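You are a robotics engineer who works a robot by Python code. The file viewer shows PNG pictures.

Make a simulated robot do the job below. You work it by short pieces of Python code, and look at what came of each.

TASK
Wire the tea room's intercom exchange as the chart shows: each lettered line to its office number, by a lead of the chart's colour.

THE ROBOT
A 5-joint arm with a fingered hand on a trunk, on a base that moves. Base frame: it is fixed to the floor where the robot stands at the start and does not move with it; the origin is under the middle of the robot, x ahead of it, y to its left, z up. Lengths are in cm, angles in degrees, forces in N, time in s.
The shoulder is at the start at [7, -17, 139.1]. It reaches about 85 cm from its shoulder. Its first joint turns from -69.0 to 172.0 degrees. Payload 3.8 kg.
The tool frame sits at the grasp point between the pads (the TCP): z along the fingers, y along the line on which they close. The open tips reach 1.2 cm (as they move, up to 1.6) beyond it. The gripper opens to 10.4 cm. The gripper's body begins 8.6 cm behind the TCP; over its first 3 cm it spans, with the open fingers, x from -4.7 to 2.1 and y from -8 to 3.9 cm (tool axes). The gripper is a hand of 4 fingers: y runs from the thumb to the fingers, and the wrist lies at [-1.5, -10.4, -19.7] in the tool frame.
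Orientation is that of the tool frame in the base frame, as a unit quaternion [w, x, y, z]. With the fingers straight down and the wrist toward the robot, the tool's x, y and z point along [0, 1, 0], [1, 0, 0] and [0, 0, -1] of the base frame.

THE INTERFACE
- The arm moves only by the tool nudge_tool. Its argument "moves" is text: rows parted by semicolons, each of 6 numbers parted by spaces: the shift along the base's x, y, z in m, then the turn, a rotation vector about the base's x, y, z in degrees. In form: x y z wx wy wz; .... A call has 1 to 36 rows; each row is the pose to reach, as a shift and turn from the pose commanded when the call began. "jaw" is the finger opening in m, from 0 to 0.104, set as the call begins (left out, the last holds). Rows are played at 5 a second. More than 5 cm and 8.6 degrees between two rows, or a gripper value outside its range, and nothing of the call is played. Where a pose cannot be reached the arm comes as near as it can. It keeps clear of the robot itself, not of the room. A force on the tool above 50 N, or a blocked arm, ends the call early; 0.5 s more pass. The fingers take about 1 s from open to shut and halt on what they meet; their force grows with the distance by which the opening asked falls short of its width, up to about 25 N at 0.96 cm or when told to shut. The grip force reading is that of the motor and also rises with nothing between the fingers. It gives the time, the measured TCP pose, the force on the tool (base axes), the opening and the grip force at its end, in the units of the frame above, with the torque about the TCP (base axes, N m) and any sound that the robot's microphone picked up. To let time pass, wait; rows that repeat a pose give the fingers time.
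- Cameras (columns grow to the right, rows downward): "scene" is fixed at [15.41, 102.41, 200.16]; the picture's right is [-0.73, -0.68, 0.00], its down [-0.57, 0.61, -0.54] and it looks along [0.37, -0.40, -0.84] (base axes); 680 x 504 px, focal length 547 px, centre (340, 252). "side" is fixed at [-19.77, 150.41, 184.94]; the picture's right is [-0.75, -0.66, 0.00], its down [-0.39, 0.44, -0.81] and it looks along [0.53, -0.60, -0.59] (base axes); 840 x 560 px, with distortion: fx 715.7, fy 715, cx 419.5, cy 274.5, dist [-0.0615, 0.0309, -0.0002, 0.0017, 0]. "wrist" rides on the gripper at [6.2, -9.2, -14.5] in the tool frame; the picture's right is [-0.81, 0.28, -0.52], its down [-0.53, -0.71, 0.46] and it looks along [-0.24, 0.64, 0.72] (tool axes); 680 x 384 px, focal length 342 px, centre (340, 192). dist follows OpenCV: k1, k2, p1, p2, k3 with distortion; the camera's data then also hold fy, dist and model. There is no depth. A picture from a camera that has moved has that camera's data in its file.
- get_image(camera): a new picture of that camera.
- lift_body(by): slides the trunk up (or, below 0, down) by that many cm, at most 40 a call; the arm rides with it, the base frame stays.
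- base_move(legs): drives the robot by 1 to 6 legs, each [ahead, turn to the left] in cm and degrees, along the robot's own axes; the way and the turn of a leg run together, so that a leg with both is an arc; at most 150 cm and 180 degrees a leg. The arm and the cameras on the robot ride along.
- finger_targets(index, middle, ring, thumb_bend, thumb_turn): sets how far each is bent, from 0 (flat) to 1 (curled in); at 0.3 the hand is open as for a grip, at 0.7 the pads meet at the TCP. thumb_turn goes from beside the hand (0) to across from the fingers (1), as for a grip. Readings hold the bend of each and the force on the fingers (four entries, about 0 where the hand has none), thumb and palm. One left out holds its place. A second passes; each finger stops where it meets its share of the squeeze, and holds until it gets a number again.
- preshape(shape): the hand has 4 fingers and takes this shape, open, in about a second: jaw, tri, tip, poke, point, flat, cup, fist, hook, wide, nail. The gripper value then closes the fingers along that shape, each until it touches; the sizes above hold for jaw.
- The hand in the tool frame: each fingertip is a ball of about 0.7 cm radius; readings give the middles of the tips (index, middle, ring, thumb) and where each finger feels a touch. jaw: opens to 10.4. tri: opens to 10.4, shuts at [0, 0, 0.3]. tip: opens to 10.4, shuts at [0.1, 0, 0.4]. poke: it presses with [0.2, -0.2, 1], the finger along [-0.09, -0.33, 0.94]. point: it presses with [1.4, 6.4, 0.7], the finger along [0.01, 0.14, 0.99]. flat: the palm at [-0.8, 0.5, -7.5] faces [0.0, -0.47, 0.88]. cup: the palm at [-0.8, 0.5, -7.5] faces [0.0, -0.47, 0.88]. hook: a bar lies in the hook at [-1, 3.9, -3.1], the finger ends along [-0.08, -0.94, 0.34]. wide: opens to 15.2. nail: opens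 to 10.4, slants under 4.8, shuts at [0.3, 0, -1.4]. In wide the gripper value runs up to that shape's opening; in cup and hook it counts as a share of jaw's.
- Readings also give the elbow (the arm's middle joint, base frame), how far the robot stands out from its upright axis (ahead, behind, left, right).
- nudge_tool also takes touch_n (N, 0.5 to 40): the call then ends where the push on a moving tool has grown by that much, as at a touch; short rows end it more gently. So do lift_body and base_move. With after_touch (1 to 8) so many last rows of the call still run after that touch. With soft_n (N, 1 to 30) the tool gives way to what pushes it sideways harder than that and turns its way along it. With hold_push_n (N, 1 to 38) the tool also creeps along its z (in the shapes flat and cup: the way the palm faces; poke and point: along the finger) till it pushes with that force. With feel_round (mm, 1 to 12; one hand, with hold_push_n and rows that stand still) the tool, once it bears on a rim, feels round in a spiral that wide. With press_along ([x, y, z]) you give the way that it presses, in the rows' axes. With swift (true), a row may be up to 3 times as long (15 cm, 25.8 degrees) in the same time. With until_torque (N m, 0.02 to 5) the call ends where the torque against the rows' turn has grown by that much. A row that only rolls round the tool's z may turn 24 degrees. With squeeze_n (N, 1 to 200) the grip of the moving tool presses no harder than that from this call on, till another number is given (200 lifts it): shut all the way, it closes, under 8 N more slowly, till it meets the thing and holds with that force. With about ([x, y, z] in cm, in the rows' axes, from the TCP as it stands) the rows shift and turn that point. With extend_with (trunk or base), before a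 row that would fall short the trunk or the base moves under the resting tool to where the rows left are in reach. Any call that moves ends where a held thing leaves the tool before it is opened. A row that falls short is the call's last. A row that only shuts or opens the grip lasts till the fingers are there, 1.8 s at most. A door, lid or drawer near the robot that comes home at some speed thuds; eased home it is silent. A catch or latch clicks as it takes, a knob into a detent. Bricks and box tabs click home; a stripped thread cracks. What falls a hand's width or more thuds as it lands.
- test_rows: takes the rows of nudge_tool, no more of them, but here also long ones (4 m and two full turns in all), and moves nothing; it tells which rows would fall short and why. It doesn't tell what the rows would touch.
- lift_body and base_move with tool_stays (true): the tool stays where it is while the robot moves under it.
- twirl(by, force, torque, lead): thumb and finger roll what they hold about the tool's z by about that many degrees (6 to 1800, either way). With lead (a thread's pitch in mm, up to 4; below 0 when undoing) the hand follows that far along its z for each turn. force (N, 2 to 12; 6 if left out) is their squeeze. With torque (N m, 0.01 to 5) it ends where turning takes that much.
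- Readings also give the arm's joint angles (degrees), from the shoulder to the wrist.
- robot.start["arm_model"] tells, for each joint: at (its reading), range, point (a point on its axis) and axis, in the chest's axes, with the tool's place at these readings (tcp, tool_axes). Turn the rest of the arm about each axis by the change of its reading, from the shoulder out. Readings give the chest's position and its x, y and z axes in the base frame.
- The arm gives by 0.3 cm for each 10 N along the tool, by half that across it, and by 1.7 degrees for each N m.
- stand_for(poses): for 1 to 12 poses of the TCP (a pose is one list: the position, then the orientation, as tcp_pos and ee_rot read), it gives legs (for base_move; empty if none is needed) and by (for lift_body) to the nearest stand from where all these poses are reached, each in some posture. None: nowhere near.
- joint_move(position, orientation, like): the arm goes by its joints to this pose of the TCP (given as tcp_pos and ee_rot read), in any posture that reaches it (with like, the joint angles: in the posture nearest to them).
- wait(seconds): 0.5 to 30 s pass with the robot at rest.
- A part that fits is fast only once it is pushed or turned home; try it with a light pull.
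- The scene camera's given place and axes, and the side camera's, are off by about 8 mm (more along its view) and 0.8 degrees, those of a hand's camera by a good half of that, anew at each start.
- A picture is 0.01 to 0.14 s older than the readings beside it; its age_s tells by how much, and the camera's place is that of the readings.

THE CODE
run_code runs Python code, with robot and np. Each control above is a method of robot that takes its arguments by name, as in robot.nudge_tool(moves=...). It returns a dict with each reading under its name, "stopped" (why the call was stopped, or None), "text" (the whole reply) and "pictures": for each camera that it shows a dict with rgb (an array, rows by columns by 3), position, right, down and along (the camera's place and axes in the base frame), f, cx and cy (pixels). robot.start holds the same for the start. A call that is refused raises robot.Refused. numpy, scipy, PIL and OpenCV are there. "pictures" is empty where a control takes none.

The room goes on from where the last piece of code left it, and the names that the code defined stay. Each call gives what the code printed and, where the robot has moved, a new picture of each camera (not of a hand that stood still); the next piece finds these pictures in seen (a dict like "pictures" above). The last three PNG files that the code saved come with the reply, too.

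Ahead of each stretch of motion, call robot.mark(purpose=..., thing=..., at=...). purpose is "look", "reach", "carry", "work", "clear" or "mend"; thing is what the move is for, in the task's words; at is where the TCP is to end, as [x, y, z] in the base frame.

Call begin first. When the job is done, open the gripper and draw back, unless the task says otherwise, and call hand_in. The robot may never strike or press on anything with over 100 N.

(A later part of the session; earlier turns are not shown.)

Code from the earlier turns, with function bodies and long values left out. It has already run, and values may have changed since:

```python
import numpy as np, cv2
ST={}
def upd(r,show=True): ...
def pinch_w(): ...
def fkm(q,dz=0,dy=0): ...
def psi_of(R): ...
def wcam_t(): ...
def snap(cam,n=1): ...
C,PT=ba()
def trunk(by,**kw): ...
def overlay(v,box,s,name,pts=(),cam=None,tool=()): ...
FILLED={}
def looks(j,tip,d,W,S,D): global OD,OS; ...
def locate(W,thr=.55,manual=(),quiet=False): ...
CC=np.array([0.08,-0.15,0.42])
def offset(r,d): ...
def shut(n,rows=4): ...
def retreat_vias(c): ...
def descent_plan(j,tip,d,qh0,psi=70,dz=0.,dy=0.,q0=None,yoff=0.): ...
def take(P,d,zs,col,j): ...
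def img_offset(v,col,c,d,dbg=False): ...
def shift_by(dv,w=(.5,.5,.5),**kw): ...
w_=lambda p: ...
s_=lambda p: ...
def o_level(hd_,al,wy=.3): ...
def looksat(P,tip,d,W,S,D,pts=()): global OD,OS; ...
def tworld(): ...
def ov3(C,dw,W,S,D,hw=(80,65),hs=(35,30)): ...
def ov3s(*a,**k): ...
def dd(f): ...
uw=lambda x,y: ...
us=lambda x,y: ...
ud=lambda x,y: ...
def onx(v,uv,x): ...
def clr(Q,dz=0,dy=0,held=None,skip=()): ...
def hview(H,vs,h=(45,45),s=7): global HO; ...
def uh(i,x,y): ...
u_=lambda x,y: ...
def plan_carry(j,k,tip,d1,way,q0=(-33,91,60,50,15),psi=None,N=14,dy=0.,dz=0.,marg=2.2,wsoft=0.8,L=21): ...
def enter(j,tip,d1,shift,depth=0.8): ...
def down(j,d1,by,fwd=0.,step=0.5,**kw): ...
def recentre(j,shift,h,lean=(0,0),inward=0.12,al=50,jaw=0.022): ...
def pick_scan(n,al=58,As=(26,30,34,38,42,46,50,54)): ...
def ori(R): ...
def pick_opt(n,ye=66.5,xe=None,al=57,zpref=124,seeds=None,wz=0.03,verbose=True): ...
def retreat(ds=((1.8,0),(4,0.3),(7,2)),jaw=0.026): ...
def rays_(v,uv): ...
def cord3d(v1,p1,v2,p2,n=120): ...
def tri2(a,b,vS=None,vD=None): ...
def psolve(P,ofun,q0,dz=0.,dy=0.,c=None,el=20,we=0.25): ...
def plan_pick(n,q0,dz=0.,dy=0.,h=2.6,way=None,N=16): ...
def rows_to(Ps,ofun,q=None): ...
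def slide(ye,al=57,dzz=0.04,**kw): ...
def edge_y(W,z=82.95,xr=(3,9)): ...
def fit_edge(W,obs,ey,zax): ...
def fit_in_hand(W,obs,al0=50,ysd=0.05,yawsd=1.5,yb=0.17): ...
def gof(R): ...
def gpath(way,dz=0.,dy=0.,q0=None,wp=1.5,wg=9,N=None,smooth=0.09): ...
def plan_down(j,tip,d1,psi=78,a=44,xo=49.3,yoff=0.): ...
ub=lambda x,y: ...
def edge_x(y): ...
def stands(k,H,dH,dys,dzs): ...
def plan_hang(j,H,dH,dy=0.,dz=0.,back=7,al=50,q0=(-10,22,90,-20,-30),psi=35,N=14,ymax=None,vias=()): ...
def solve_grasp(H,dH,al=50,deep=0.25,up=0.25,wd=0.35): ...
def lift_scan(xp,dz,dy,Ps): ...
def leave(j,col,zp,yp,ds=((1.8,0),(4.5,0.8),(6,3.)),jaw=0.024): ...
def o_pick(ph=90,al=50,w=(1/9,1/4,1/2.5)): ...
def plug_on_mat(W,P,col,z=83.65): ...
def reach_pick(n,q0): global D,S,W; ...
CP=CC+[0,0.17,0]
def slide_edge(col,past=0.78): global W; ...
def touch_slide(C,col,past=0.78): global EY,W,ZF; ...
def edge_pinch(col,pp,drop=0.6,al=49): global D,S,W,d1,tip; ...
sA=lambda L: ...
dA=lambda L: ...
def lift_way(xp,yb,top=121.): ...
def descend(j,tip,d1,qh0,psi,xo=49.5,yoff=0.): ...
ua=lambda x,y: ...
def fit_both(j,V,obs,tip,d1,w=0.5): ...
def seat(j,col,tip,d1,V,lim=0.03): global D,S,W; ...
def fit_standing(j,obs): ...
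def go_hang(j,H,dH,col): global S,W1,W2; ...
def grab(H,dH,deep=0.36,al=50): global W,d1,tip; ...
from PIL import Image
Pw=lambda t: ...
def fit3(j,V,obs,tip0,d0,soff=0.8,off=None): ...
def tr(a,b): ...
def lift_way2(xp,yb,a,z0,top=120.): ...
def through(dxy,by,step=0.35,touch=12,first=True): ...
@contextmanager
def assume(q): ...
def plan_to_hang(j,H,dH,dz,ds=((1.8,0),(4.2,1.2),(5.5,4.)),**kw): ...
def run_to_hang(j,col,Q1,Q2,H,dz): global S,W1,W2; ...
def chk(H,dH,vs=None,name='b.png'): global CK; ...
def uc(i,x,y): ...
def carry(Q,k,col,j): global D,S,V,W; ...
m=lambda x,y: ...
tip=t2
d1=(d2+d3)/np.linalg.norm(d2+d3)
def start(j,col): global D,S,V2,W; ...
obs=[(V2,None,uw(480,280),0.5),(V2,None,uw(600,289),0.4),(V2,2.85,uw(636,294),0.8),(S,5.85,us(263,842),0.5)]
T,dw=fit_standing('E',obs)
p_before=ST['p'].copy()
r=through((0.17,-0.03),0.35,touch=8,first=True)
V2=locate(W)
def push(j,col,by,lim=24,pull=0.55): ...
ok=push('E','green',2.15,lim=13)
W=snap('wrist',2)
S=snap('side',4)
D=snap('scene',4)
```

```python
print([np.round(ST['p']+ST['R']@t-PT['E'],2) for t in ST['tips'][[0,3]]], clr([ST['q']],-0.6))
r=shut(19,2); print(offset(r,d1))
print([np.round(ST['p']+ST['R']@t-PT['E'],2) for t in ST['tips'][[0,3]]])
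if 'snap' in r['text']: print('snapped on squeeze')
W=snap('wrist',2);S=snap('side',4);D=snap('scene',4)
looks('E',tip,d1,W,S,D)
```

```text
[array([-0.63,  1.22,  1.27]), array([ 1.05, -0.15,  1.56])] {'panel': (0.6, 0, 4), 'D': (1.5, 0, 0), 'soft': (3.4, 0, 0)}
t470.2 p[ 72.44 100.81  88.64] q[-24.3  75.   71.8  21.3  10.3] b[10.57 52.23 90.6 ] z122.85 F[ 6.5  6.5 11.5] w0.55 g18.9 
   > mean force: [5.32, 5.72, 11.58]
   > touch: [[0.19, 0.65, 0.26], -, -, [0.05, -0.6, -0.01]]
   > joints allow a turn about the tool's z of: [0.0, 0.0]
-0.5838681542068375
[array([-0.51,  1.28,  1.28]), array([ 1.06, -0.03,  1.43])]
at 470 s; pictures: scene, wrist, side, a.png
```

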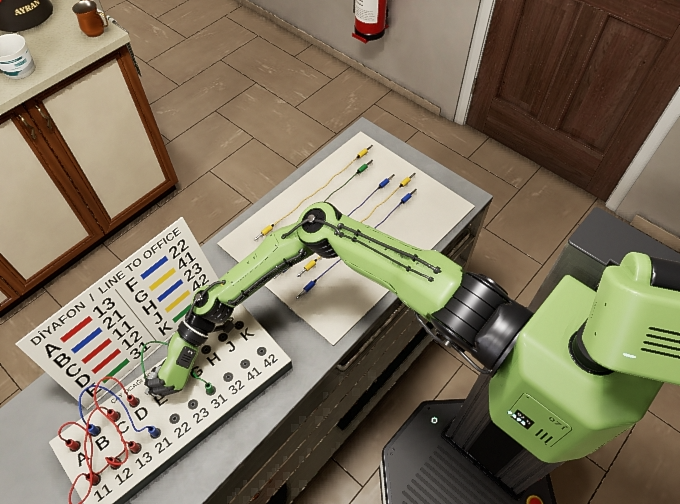

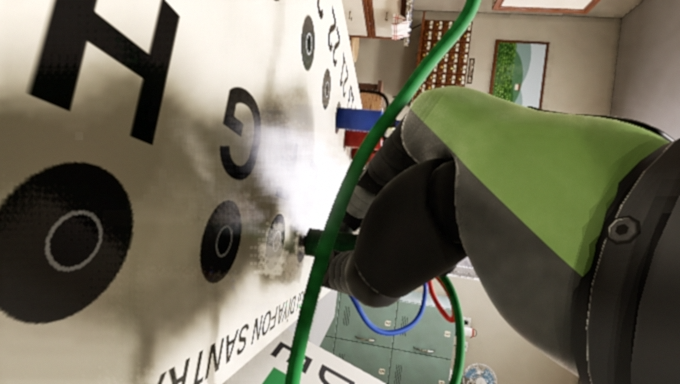

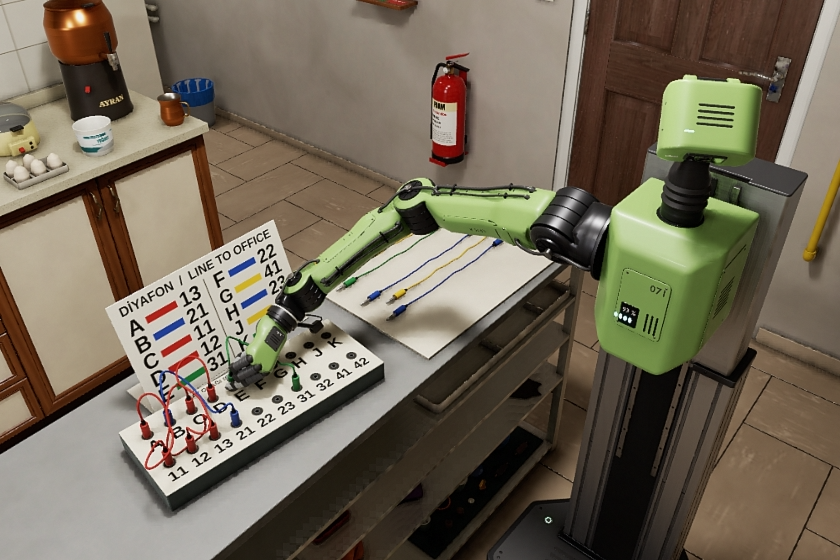

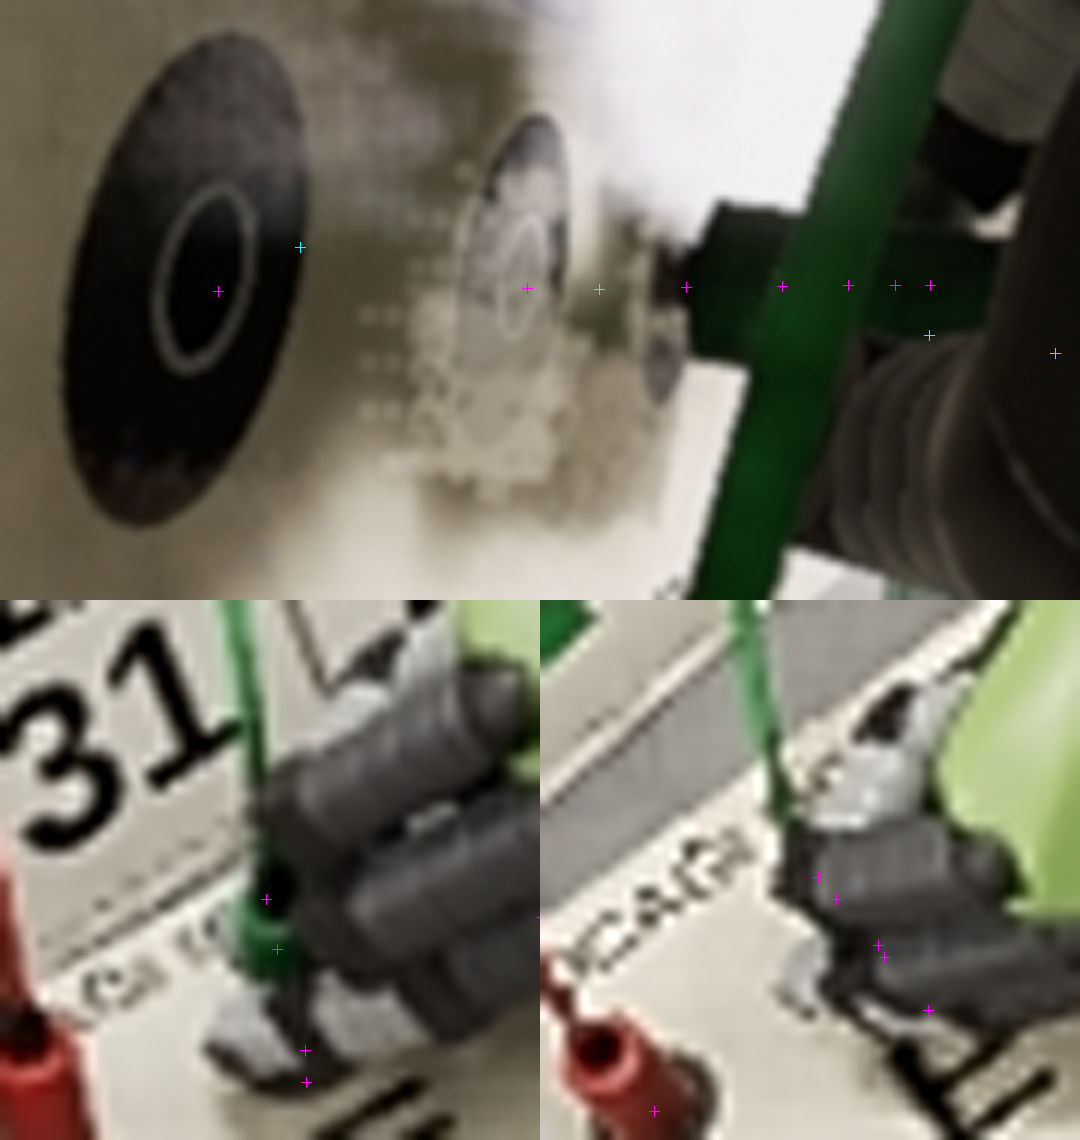

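```python
robot.mark(purpose='mend',thing='green plug in jack E, regrip',at=[72.2,100.2,89.6])
ps=psi_of(ST['R']); hz=np.array([np.cos(np.radians(ps)),np.sin(np.radians(ps)),0])
rows=[np.array([0,0,0.3]),np.array([0,0,0.5]),np.array([0,0,0.9])-0.1*hz,np.array([0,0,1.25])-0.16*hz]
r=upd(robot.nudge_tool(moves='; '.join('%.5f %.5f %.5f 0 0 0'%tuple(v/100) for v in rows),jaw=0.021))
W=snap('wrist',4);S=snap('side',6);D=snap('scene',4)
V2=locate(W)
d1=ST['R'].T@np.array([0,0,-1.]); tip=CP+4.6*d1
looks('E',tip,d1,V2,S,D)
print(d1,'CC rel',V2['tp']+V2['tR']@CC-PT['E'], ST['p']+ST['R']@CC-PT['E'],hz)
```

```text
t471.7 p[ 72.4  100.7   88.55] q[-24.6  75.2  72.   21.3  10.9] b[10.57 52.22 90.6 ] z122.72 F[-0.4 -0.7 -0.7] w2.00 g0.1 
   > out of reach, approached as far as the arm can: row 3 (row 3: the arm can't take that pose from this posture; short by 0.6 cm and 0.0 degrees)
   > joints allow a turn about the tool's z of: [0.0, 0.0]
G 0.62 [-0.07  0.04]; H 0.66 [-0.02  0.06]; 22 0.60 [ 0.   -0.01]; 23 0.61 [0.02 0.02]; 
shift [ 0.03 -0.1   0.02 -0.05  0.01 -0.05] res [-0.3  2.1  0.1 -0.4  0.1 -0.1 -0.  -0.4]
[ 0.81 -0.09  0.57] CC rel [0.42 0.4  1.19] [0.32 0.47 1.09] [0.6 0.8 0. ]
at 472 s; pictures: scene, wrist, side, a.png
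```

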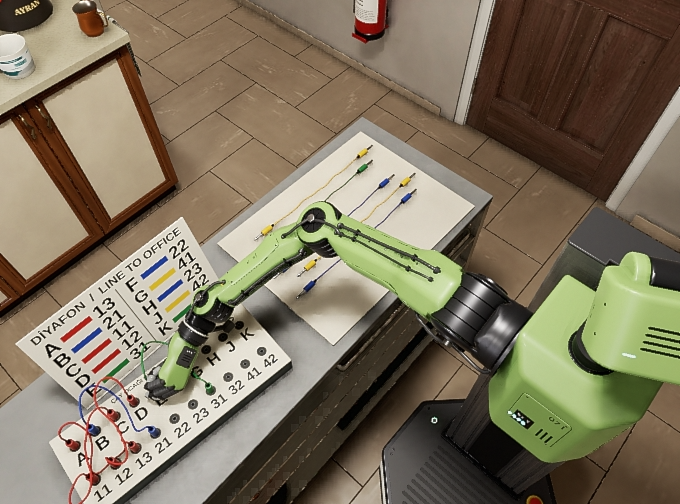

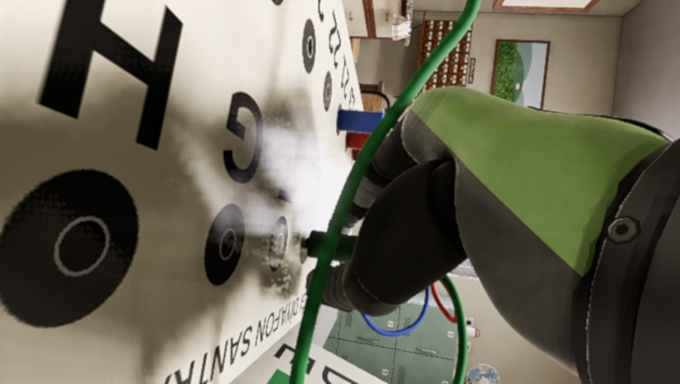

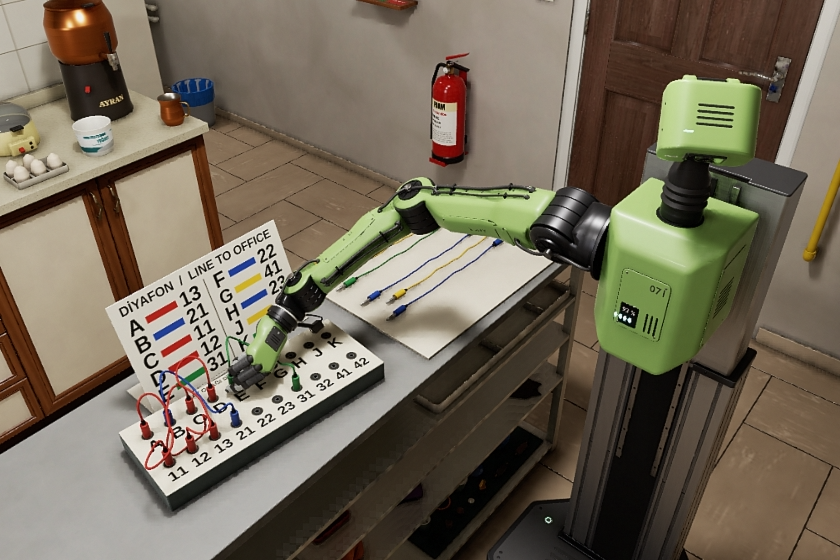

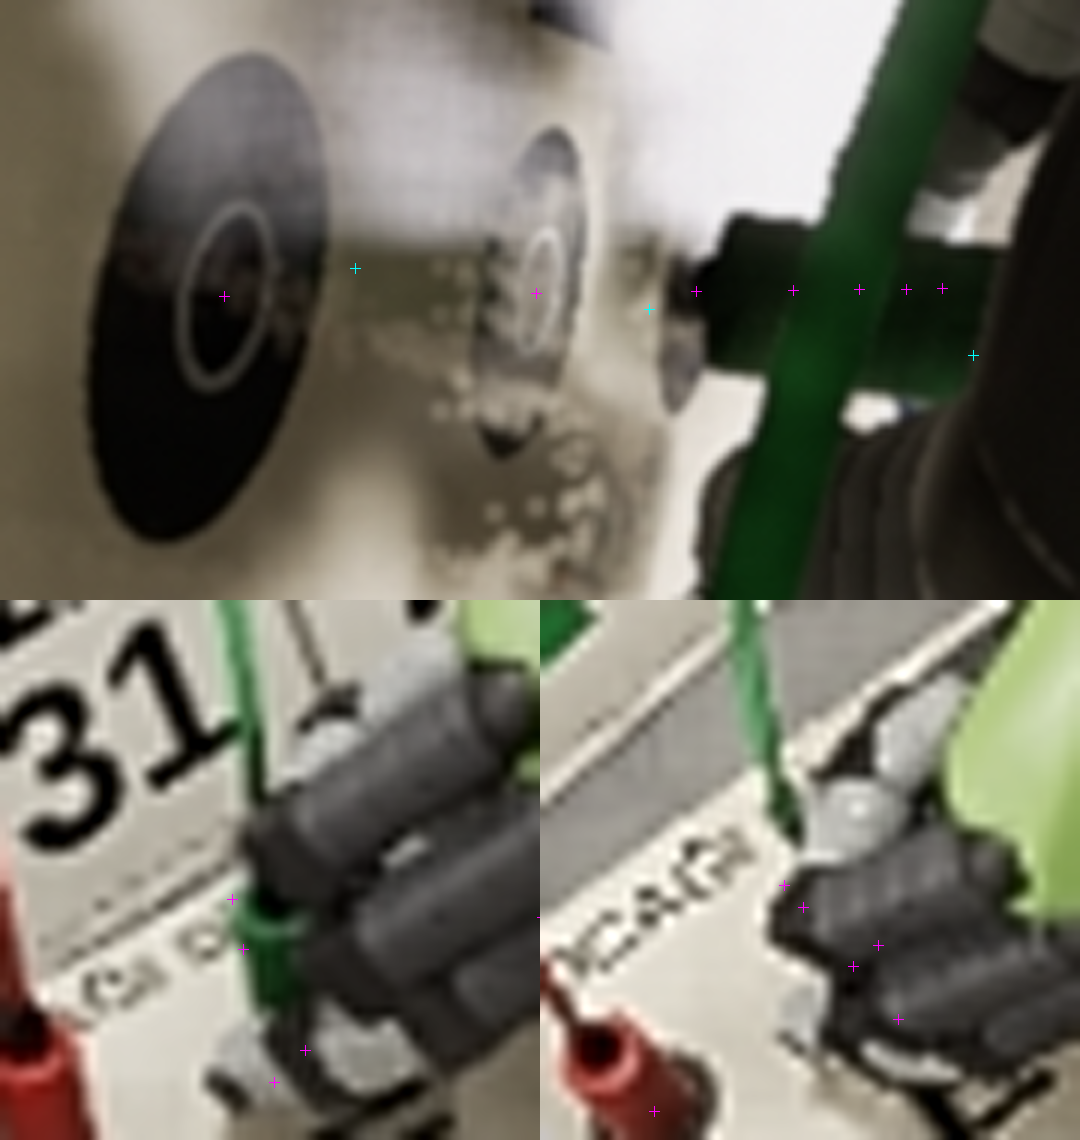

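```python
r=recentre('E',np.array([0.08,-0.08,0.08]),2.3,inward=0.17,al=53,jaw=0.021)
W=snap('wrist',4);S=snap('side',6);D=snap('scene',4)
V2=locate(W)
d1=ST['R'].T@np.array([0,0,-1.]); tip=CP+4.6*d1
looks('E',tip,d1,V2,S,D)
ps=psi_of(ST['R']); hz=np.array([np.cos(np.radians(ps)),np.sin(np.radians(ps)),0])
e=V2['tp']+V2['tR']@CC-PT['E']
print(d1,'CC rel',e, ST['p']+ST['R']@CC-PT['E'],'fwd',e@hz,'side',e@np.cross([0,0,1],hz))
```

```text
[-29.7  81.9  73.2  22.8  13. ] 0.0 53.984762147856664
t472.9 p[ 72.01 100.42  89.61] q[-29.7  81.8  73.4  22.4  13.2] b[10.57 52.22 90.6 ] z122.72 F[ 0.2 -0.6  0.7] w2.00 g0.1 
   > joints allow a turn about the tool's z of: [0.0, 0.0]
G 0.72 [-0.03 -0.12]; 22 0.58 [ 0.  -0.1]; 23 0.67 [ 0.  -0.1]; 
shift [ 0.01  0.08  0.02 -0.06 -0.06  0.06] res [ 0.1  0.1 -0.1 -0.  -0.1 -0.1]
[ 0.8 -0.   0.6] CC rel [0.06 0.16 2.27] [-0.07  0.19  2.15] fwd 0.16421854917028886 side 0.04182714792925376
at 473 s; pictures: scene, wrist, side, a.png
```

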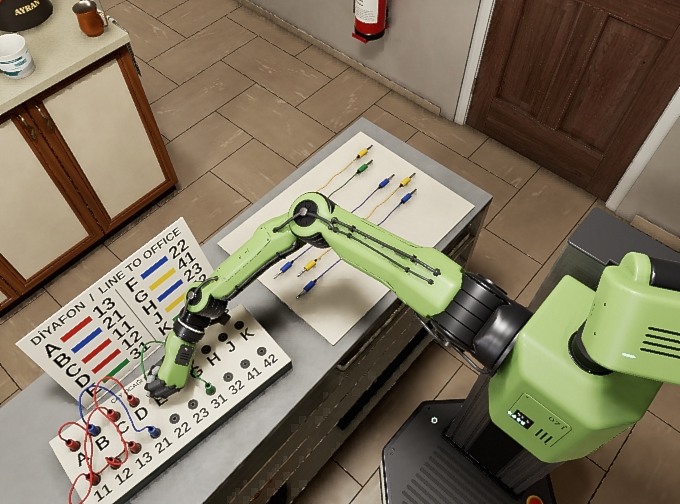

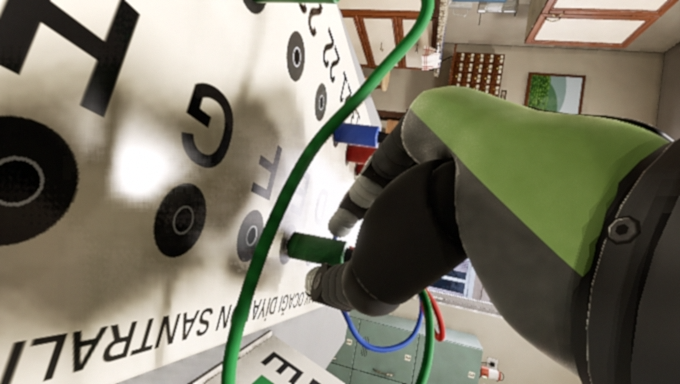

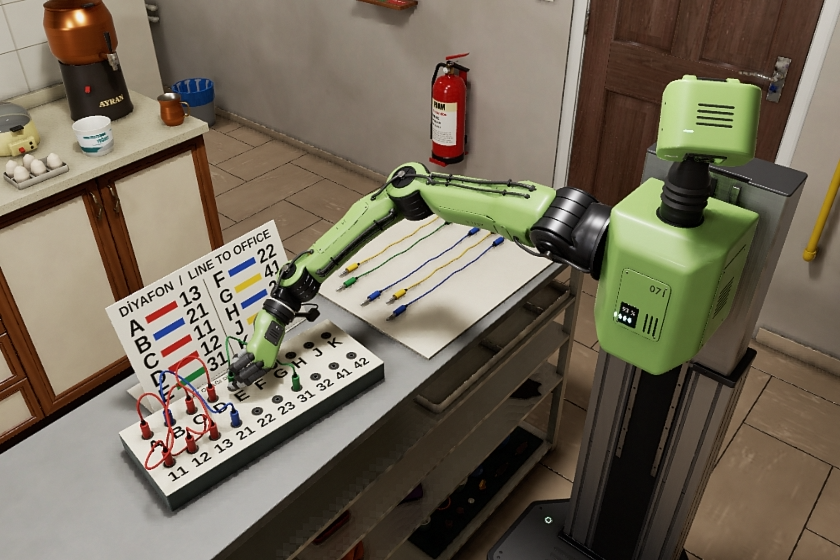

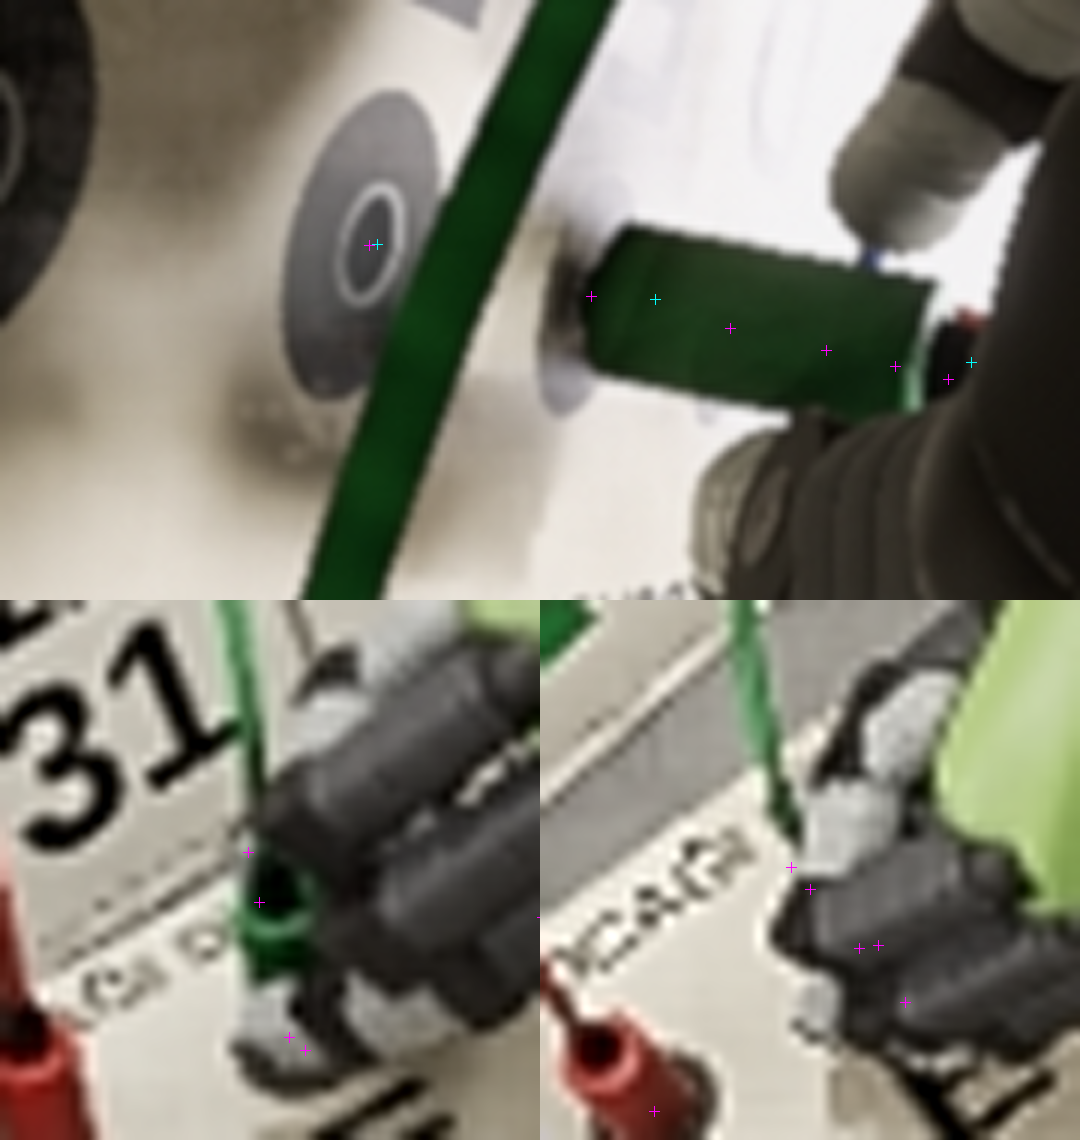

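```python
r=shut(17,4); o=offset(r,d1); print(o)
if -0.3<o<0.08:
    robot.mark(purpose='work',thing='green plug into jack E',at=[72.1,100.4,89.0])
    ok=push('E','green',1.15,lim=20); print(ok)
W=snap('wrist',2);S=snap('side',4);D=snap('scene',4)
looks('E',tip,d1,W,S,D)
```

```text
t474.6 p[ 72.05 100.45  89.63] q[-29.6  81.8  73.3  22.4  13.2] b[10.57 52.22 90.6 ] z122.72 F[1.1 0.6 0.2] w1.03 g17.3 
   > mean force: [0.64, 0.59, 0.13]
   > touch: [[0.2, 0.69, 0.33], -, -, [0.0, -0.83, 0.24]]
   > joints allow a turn about the tool's z of: [0.0, 0.0]
-0.042876457703190145
t475.7 p[ 72.07 100.51  89.06] q[-29.4  82.3  73.2  22.6  13.5] b[10.57 52.22 90.5 ] z121.61 F[ 0.1 -2.  12.3] w0.98 g17.3 
   > touch: [[0.21, 0.69, 0.38], -, -, [-0.19, -0.82, 0.35]]
   > heard: snap
t477.1 p[ 72.08 100.48  89.52] q[-29.7  81.9  73.3  22.6  13.2] b[10.57 52.23 90.6 ] z122.66 F[ 0.8  0.3 -1. ] w0.98 g17.2 
   > touch: [[0.18, 0.66, 0.4], -, -, [0.12, -0.72, 0.3]]
pull 1.0 N
True
at 477 s; pictures: scene, wrist, side, a.png
```

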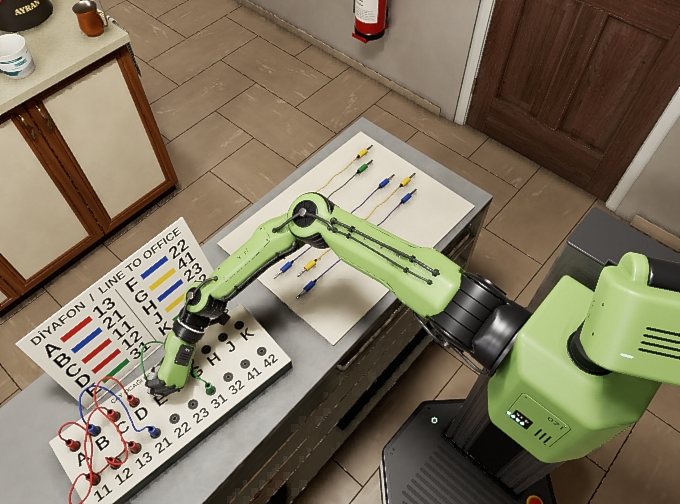

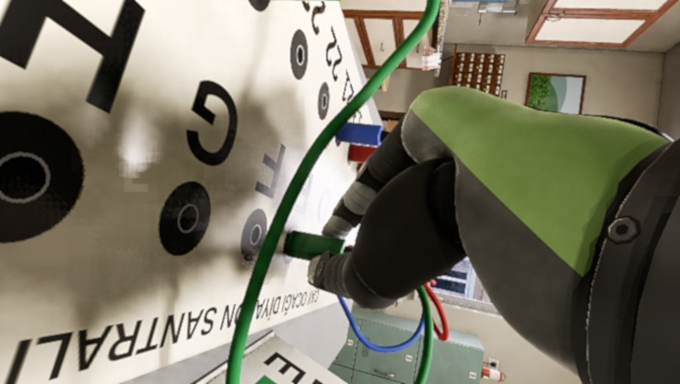

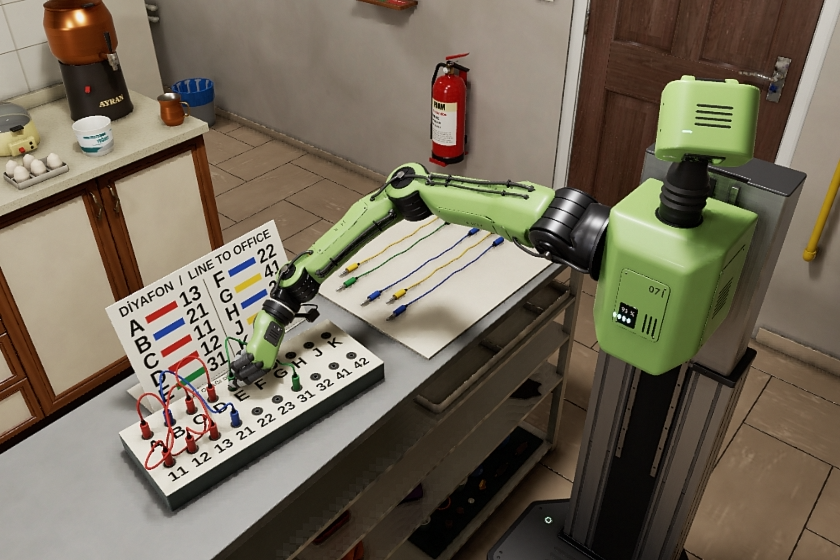

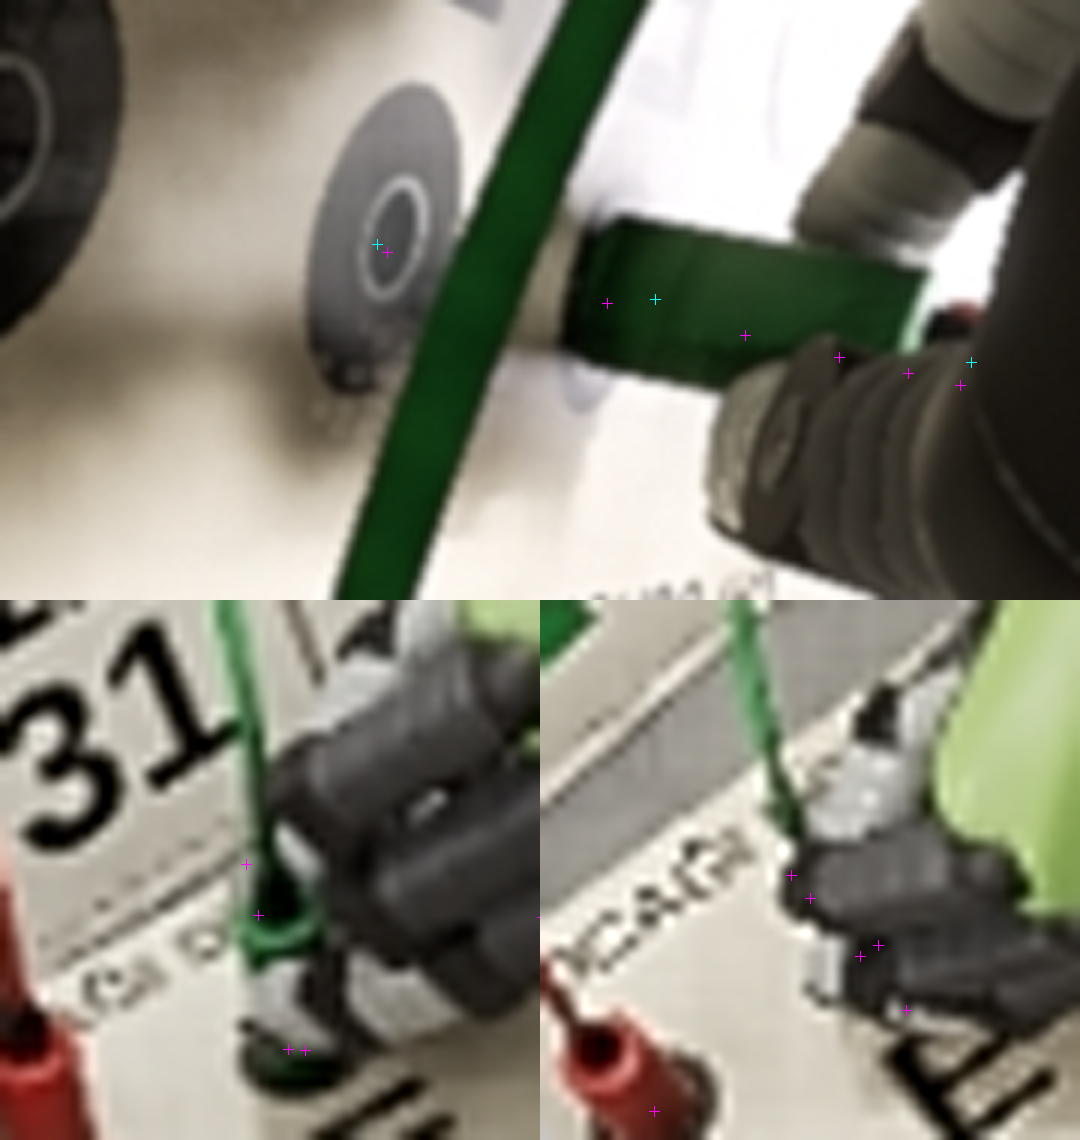

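```python
PT['p6']=np.array([66.75,58.55,83.9])
x=pick_opt('p6',al=50); XP=x
yp=ST['b'][1]+XP[0]; zp=ST['cp'][2]+XP[1]; print(yp,zp)
qs=retreat(((1.8,0),(4.5,1.0),(6,4.)))
for q in qs:
    p,R=fkm(q); print(np.round(q),np.round(p+R@CC,1),'psi %.0f'%psi_of(R),np.round(p+R@wcam_t()['position'],1),clr([q]))
```

```text
p6 c0.09 yb 13.3 z 127.2 [-19  56  93 -51 135] [90. 50.  0.] [  2  44  79 -50 115] [90. 50. -0.]
p6 c0.13 yb 8.3 z 126.4 [ -6  49  87 -53 124] [89. 49.  0.] [ 14  39  69 -48 106] [92. 50. -0.]
13.283167431544783 127.20556427655846
[-30.  82.  73.  23.  13.] [ 72.4 100.6  89.2] psi 54 [70.7 82.7 93.8] {'panel': (2.5, 0, 4), 'E': (0.0, 0, 1), 'soft': (3.0, 0, 0)}
[-32.  85.  68.  37.  12.] [71.5 99.5 90.3] psi 64 [73.1 81.6 95.2] {'panel': (3.6, 0, 4), 'E': (0.3, 0, 1)}
[-34.  88.  61.  56.   9.] [70.3 97.7 92.9] psi 79 [76.  80.7 97.6] {}
[-33.  91.  56.  70.   7.] [69.6 96.8 96.8] psi 89 [ 78.2  80.9 101.1] {}
at 477 s; pictures: none, as the robot has not moved
```

```python
leave('E','green',zp,yp,ds=((1.8,0),(4.5,1.0),(6,4.)))
S=snap('side',6);D=snap('scene',6); S_E,D_E=S,D
C=reach_pick('p6',XP[2:7]); print(C)
a=overlay(S,(110,310,340,490),4,None,pts=[PT[n+'t'] for n in FILLED]); b=overlay(D,(40,324,270,504),4,None,pts=[PT[n+'t'] for n in FILLED])
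Image.fromarray(np.hstack([a,b])).save('b.png')
```

```text
{'panel': (3.3, 0, 4), 'E': (0.2, 0, 1)} []
t479.9 p[69.48 96.43 97.37] q[-33.5  90.9  55.6  70.    6.9] b[10.57 52.22 90.6 ] z122.94 F[-0.4  0.3 -0.3] w2.43 g0.0 
   > joints allow a turn about the tool's z of: [10.0, -10.0]
t481.1 p[ 69.47  96.34 101.58] q[-33.4  90.9  55.4  70.3   7.1] b[10.57 52.22 90.6 ] z127.04 F[ 0.1 -0.1 -0.1] w2.43 g0.0 
t483.9 p[ 69.88  57.44 101.72] q[-33.4  91.   55.4  70.4   7.2] b[10.99 13.24 90.6 ] z127.14 F[-0.5 -0.4 -0.5] w2.43 g0.1 
grasp [-18.  55.  94. -52. 135.] [89.76 49.83  0.09] 0.0 pre [-24.  61.  99. -54. 143.] [89.41 48.5   0.62] 0.1 {'table': (1.6, 0, 9), 'mat': (1.2, 0, 9)}
24 {'table': (3.8, 23, 9), 'mat': (3.4, 23, 9)}
t489.1 p[66.66 57.6  86.58] q[-23.9  61.5  99.3 -53.8 143.6] b[10.99 13.24 90.6 ] z127.19 F[-0.3 -0.1  0.4] w2.31 g0.0 
   > joints allow a turn about the tool's z of: [0.0, 0.0]
plug [66.93 58.98 83.65] width 1.56 rel. PT [ 0.18  0.43 -0.25]
[66.93 58.98 83.65]
at 489 s; pictures: scene, wrist, side, a.png, b.png
```

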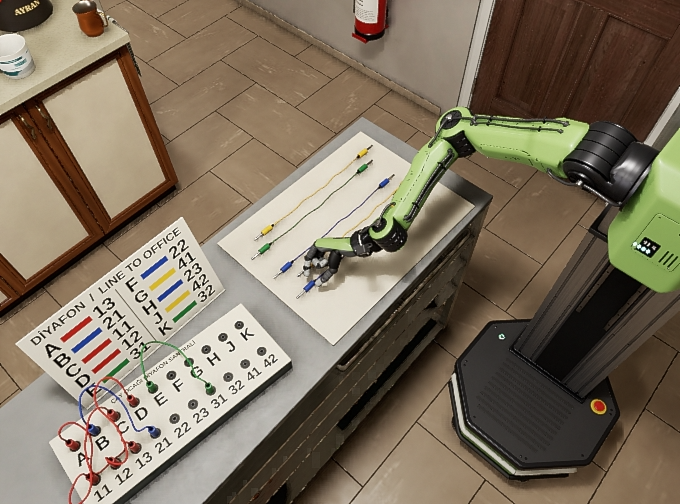

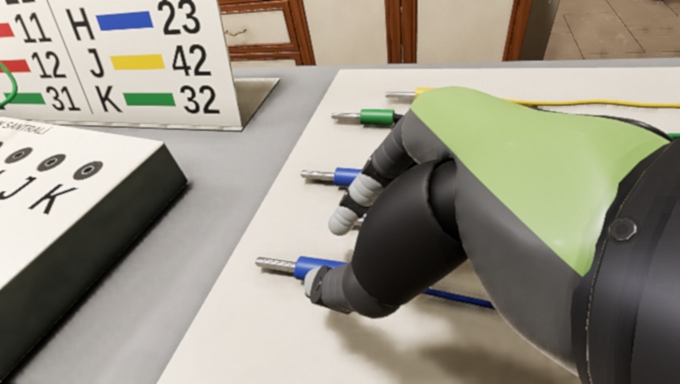

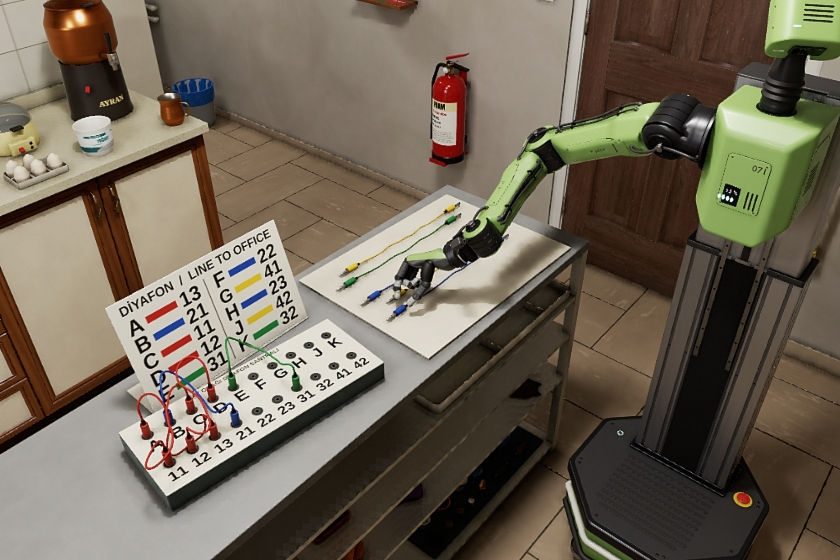

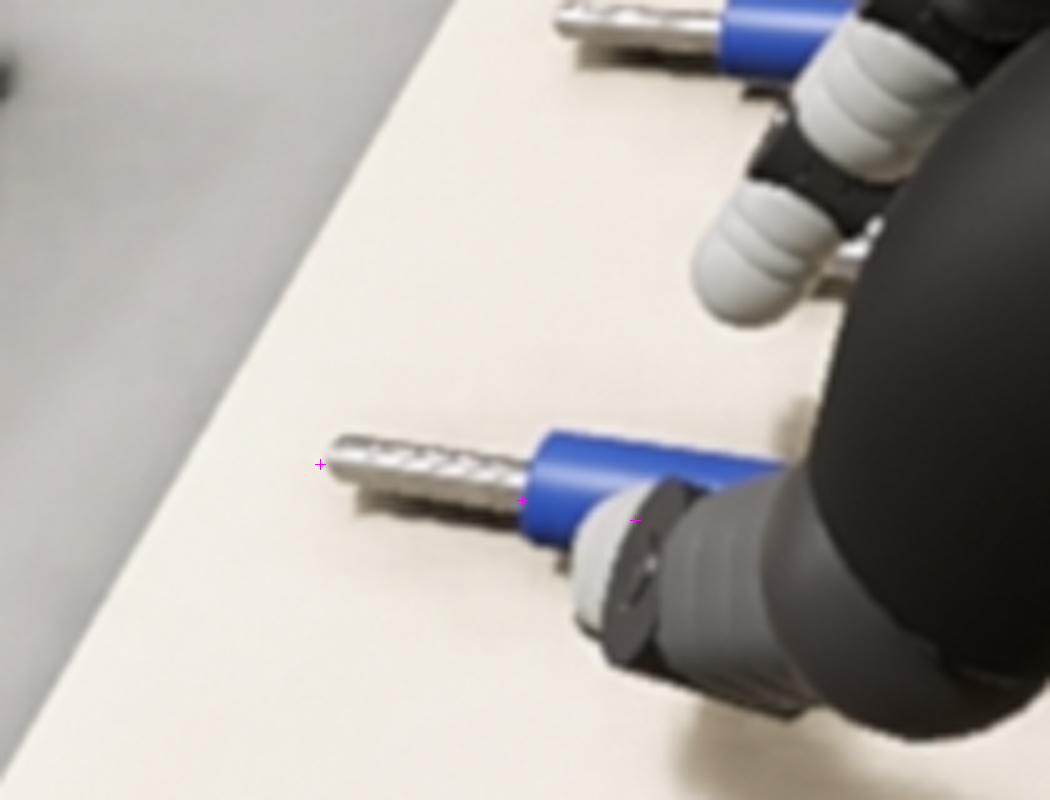

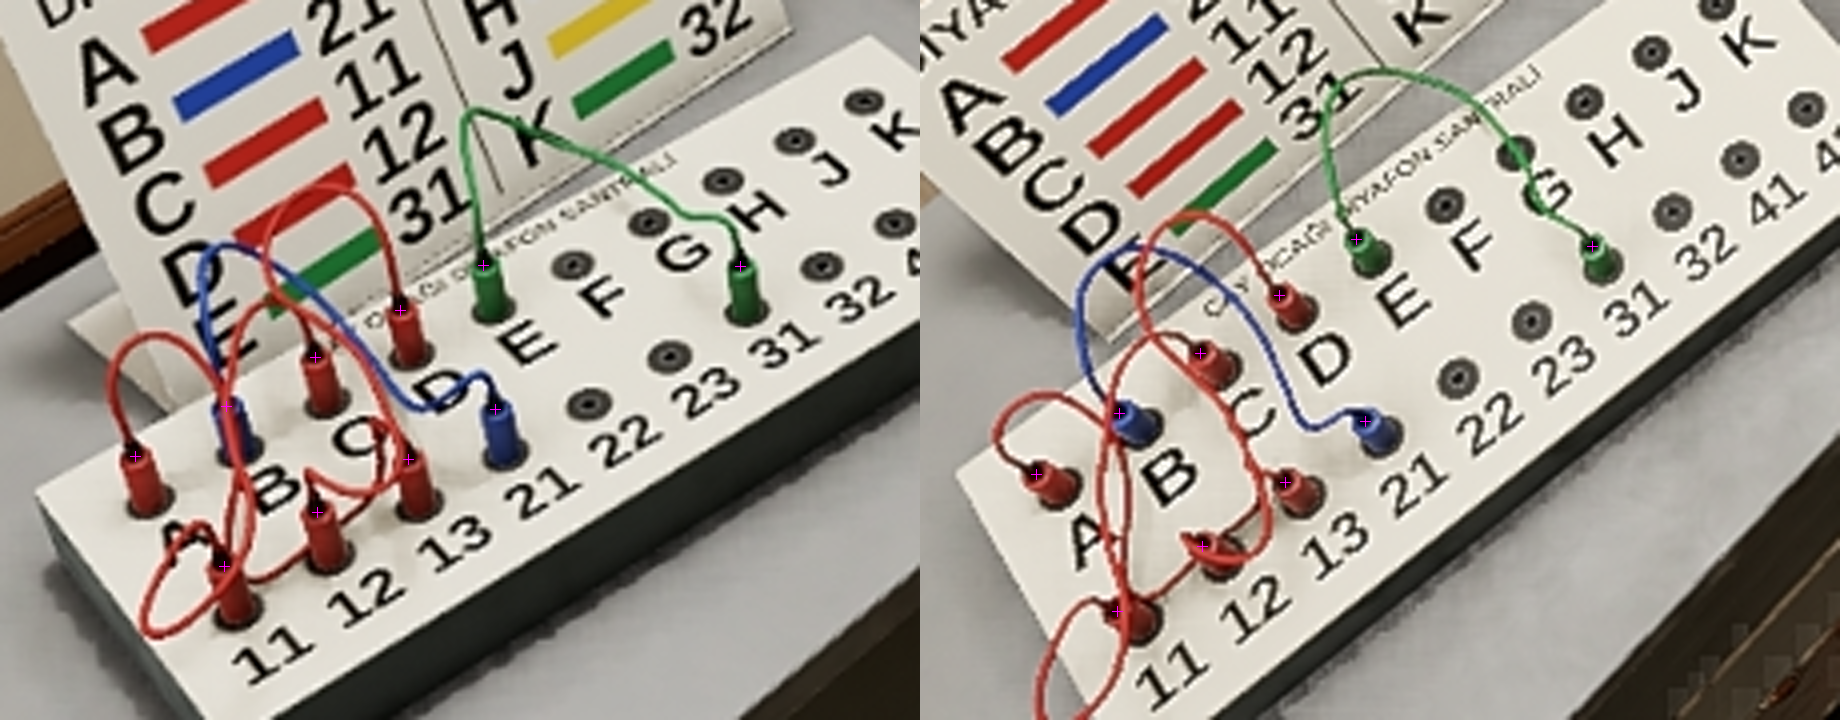

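```python
pp,cp=touch_slide(C+[0,-0.1,0],'blue'); print(pp,cp)
```

```text
edge [65.86 65.83 65.83 65.86 65.86 65.92 66.79 65.98]
t491.0 p[67.2  58.24 84.21] q[-17.1  54.6  93.7 -53.9 133.7] b[10.99 13.24 90.6 ] z127.18 F[-0.6 -0.6 -0.2] w2.31 g0.1 STOP: stopped in row 5: the force on the tool changed by as much as was asked; the commanded pose now lies on the row's line, as far along as the tool got
   > joints allow a turn about the tool's z of: [0.0, 0.0]
   > stopped in row 5: the force on the tool changed by as much as was asked; the commanded pose now lies on the row's line, as far along as the tool got
t492.4 p[67.22 58.23 84.21] q[-16.9  54.5  93.7 -54.2 133.2] b[10.99 13.24 90.6 ] z127.19 F[ 0.6 -0.5  1.2] w0.72 g2.7 
   > mean force: [-0.3, -0.24, 0.9]
   > touch: [[-0.04, 0.59, 0.49], -, -, [-0.1, -0.85, 0.46]]
   > joints allow a turn about the tool's z of: [0.0, 0.0]
flat pinch [67.1  58.51 83.92] offset 0.30 [3.9, 0.0, 0.0, 0.0, 4.9, 0.1]
slide end [  5.  43.  79. -54. 113.] [88.77 51.85  0.11] 0.02
t494.4 p[67.17 66.64 84.23] q[  4.8  43.   79.  -54.3 113.1] b[10.99 13.24 90.6 ] z127.19 F[1.  0.7 0.4] w0.70 g2.4 
   > touch: [[-0.07, 0.58, 0.57], -, -, [-0.15, -0.85, 0.5]]
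   > joints allow a turn about the tool's z of: [0.0, 0.0]
offset 0.63 [67.01 66.87 84.  ] [3.5, 0.0, 0.1, 0.0, 3.4, 0.0]
edge [65.77 64.63 65.74 65.74 65.77]
plug [67.11 67.25 83.67] width 1.72 rel. PT [-0.08  0.36 -0.3 ]
pinch past edge 1.15, centre past edge 1.43 z 83.97484899368155 83.9311601480972
1.1462863537909271 1.4279724041162751
at 494 s; pictures: scene, wrist, side, a.png
```

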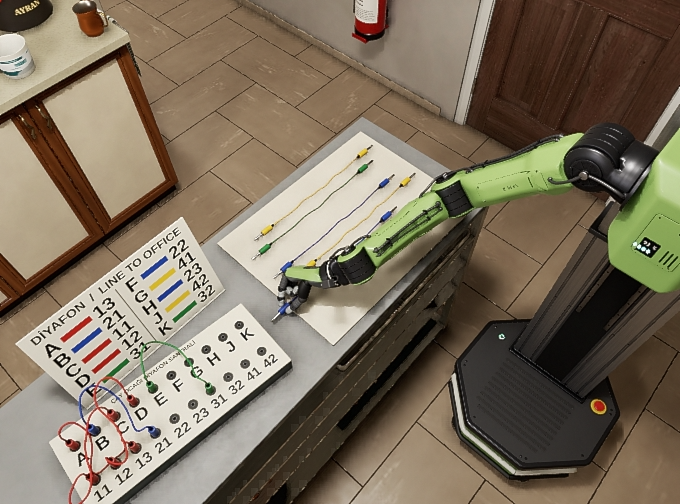

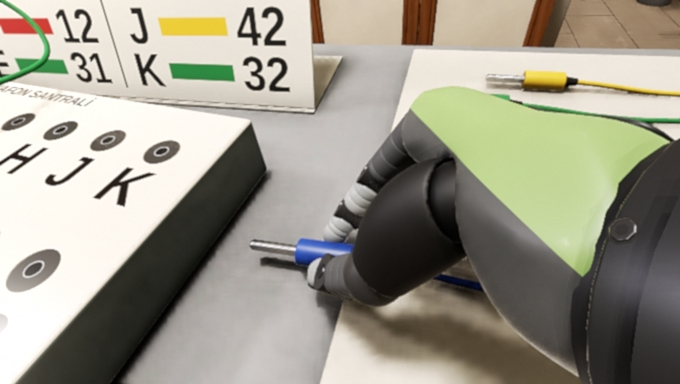

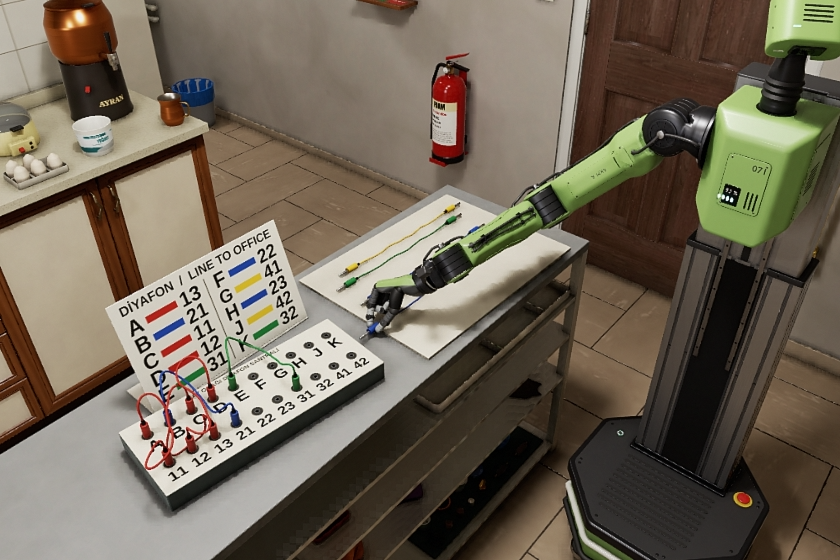

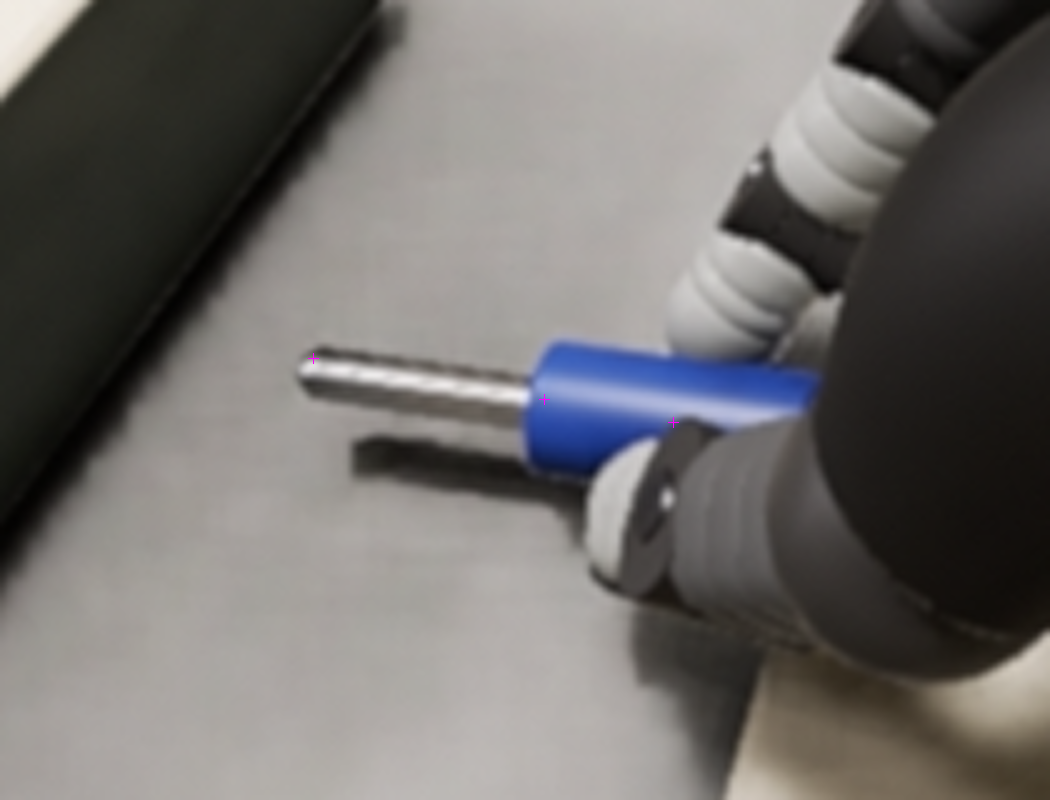

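```python
p0,R0=fkm(ST['q']); P=p0+R0@CC
r=slide(P[1]-0.45,al=52,dzz=0.04)
W=snap('wrist',3); ey=edge_y(W); Pw_=W['tp']+W['tR']@CC; pp=Pw_[1]-ey; print('pinch past',pp,pinch_w())
overlay(W,(190,170,400,330),5,'b.png');
```

```text
slide end [  4.  43.  80. -55. 114.] [88.27 51.78  0.15] 0.04
t495.2 p[67.05 66.23 84.22] q[  3.9  43.5  79.8 -54.7 114.2] b[10.99 13.24 90.6 ] z127.19 F[-0.4 -0.7  0.2] w0.71 g2.6 
   > touch: [[-0.05, 0.65, 0.68], -, -, [-0.05, -0.82, 0.52]]
   > joints allow a turn about the tool's z of: [0.0, 0.0]
edge [65.77 64.24 65.83 65.8  65.83 65.8 ]
pinch past 0.7056704917904568 [66.99 66.63 83.95]
at 495 s; pictures: scene, wrist, side, b.png
```

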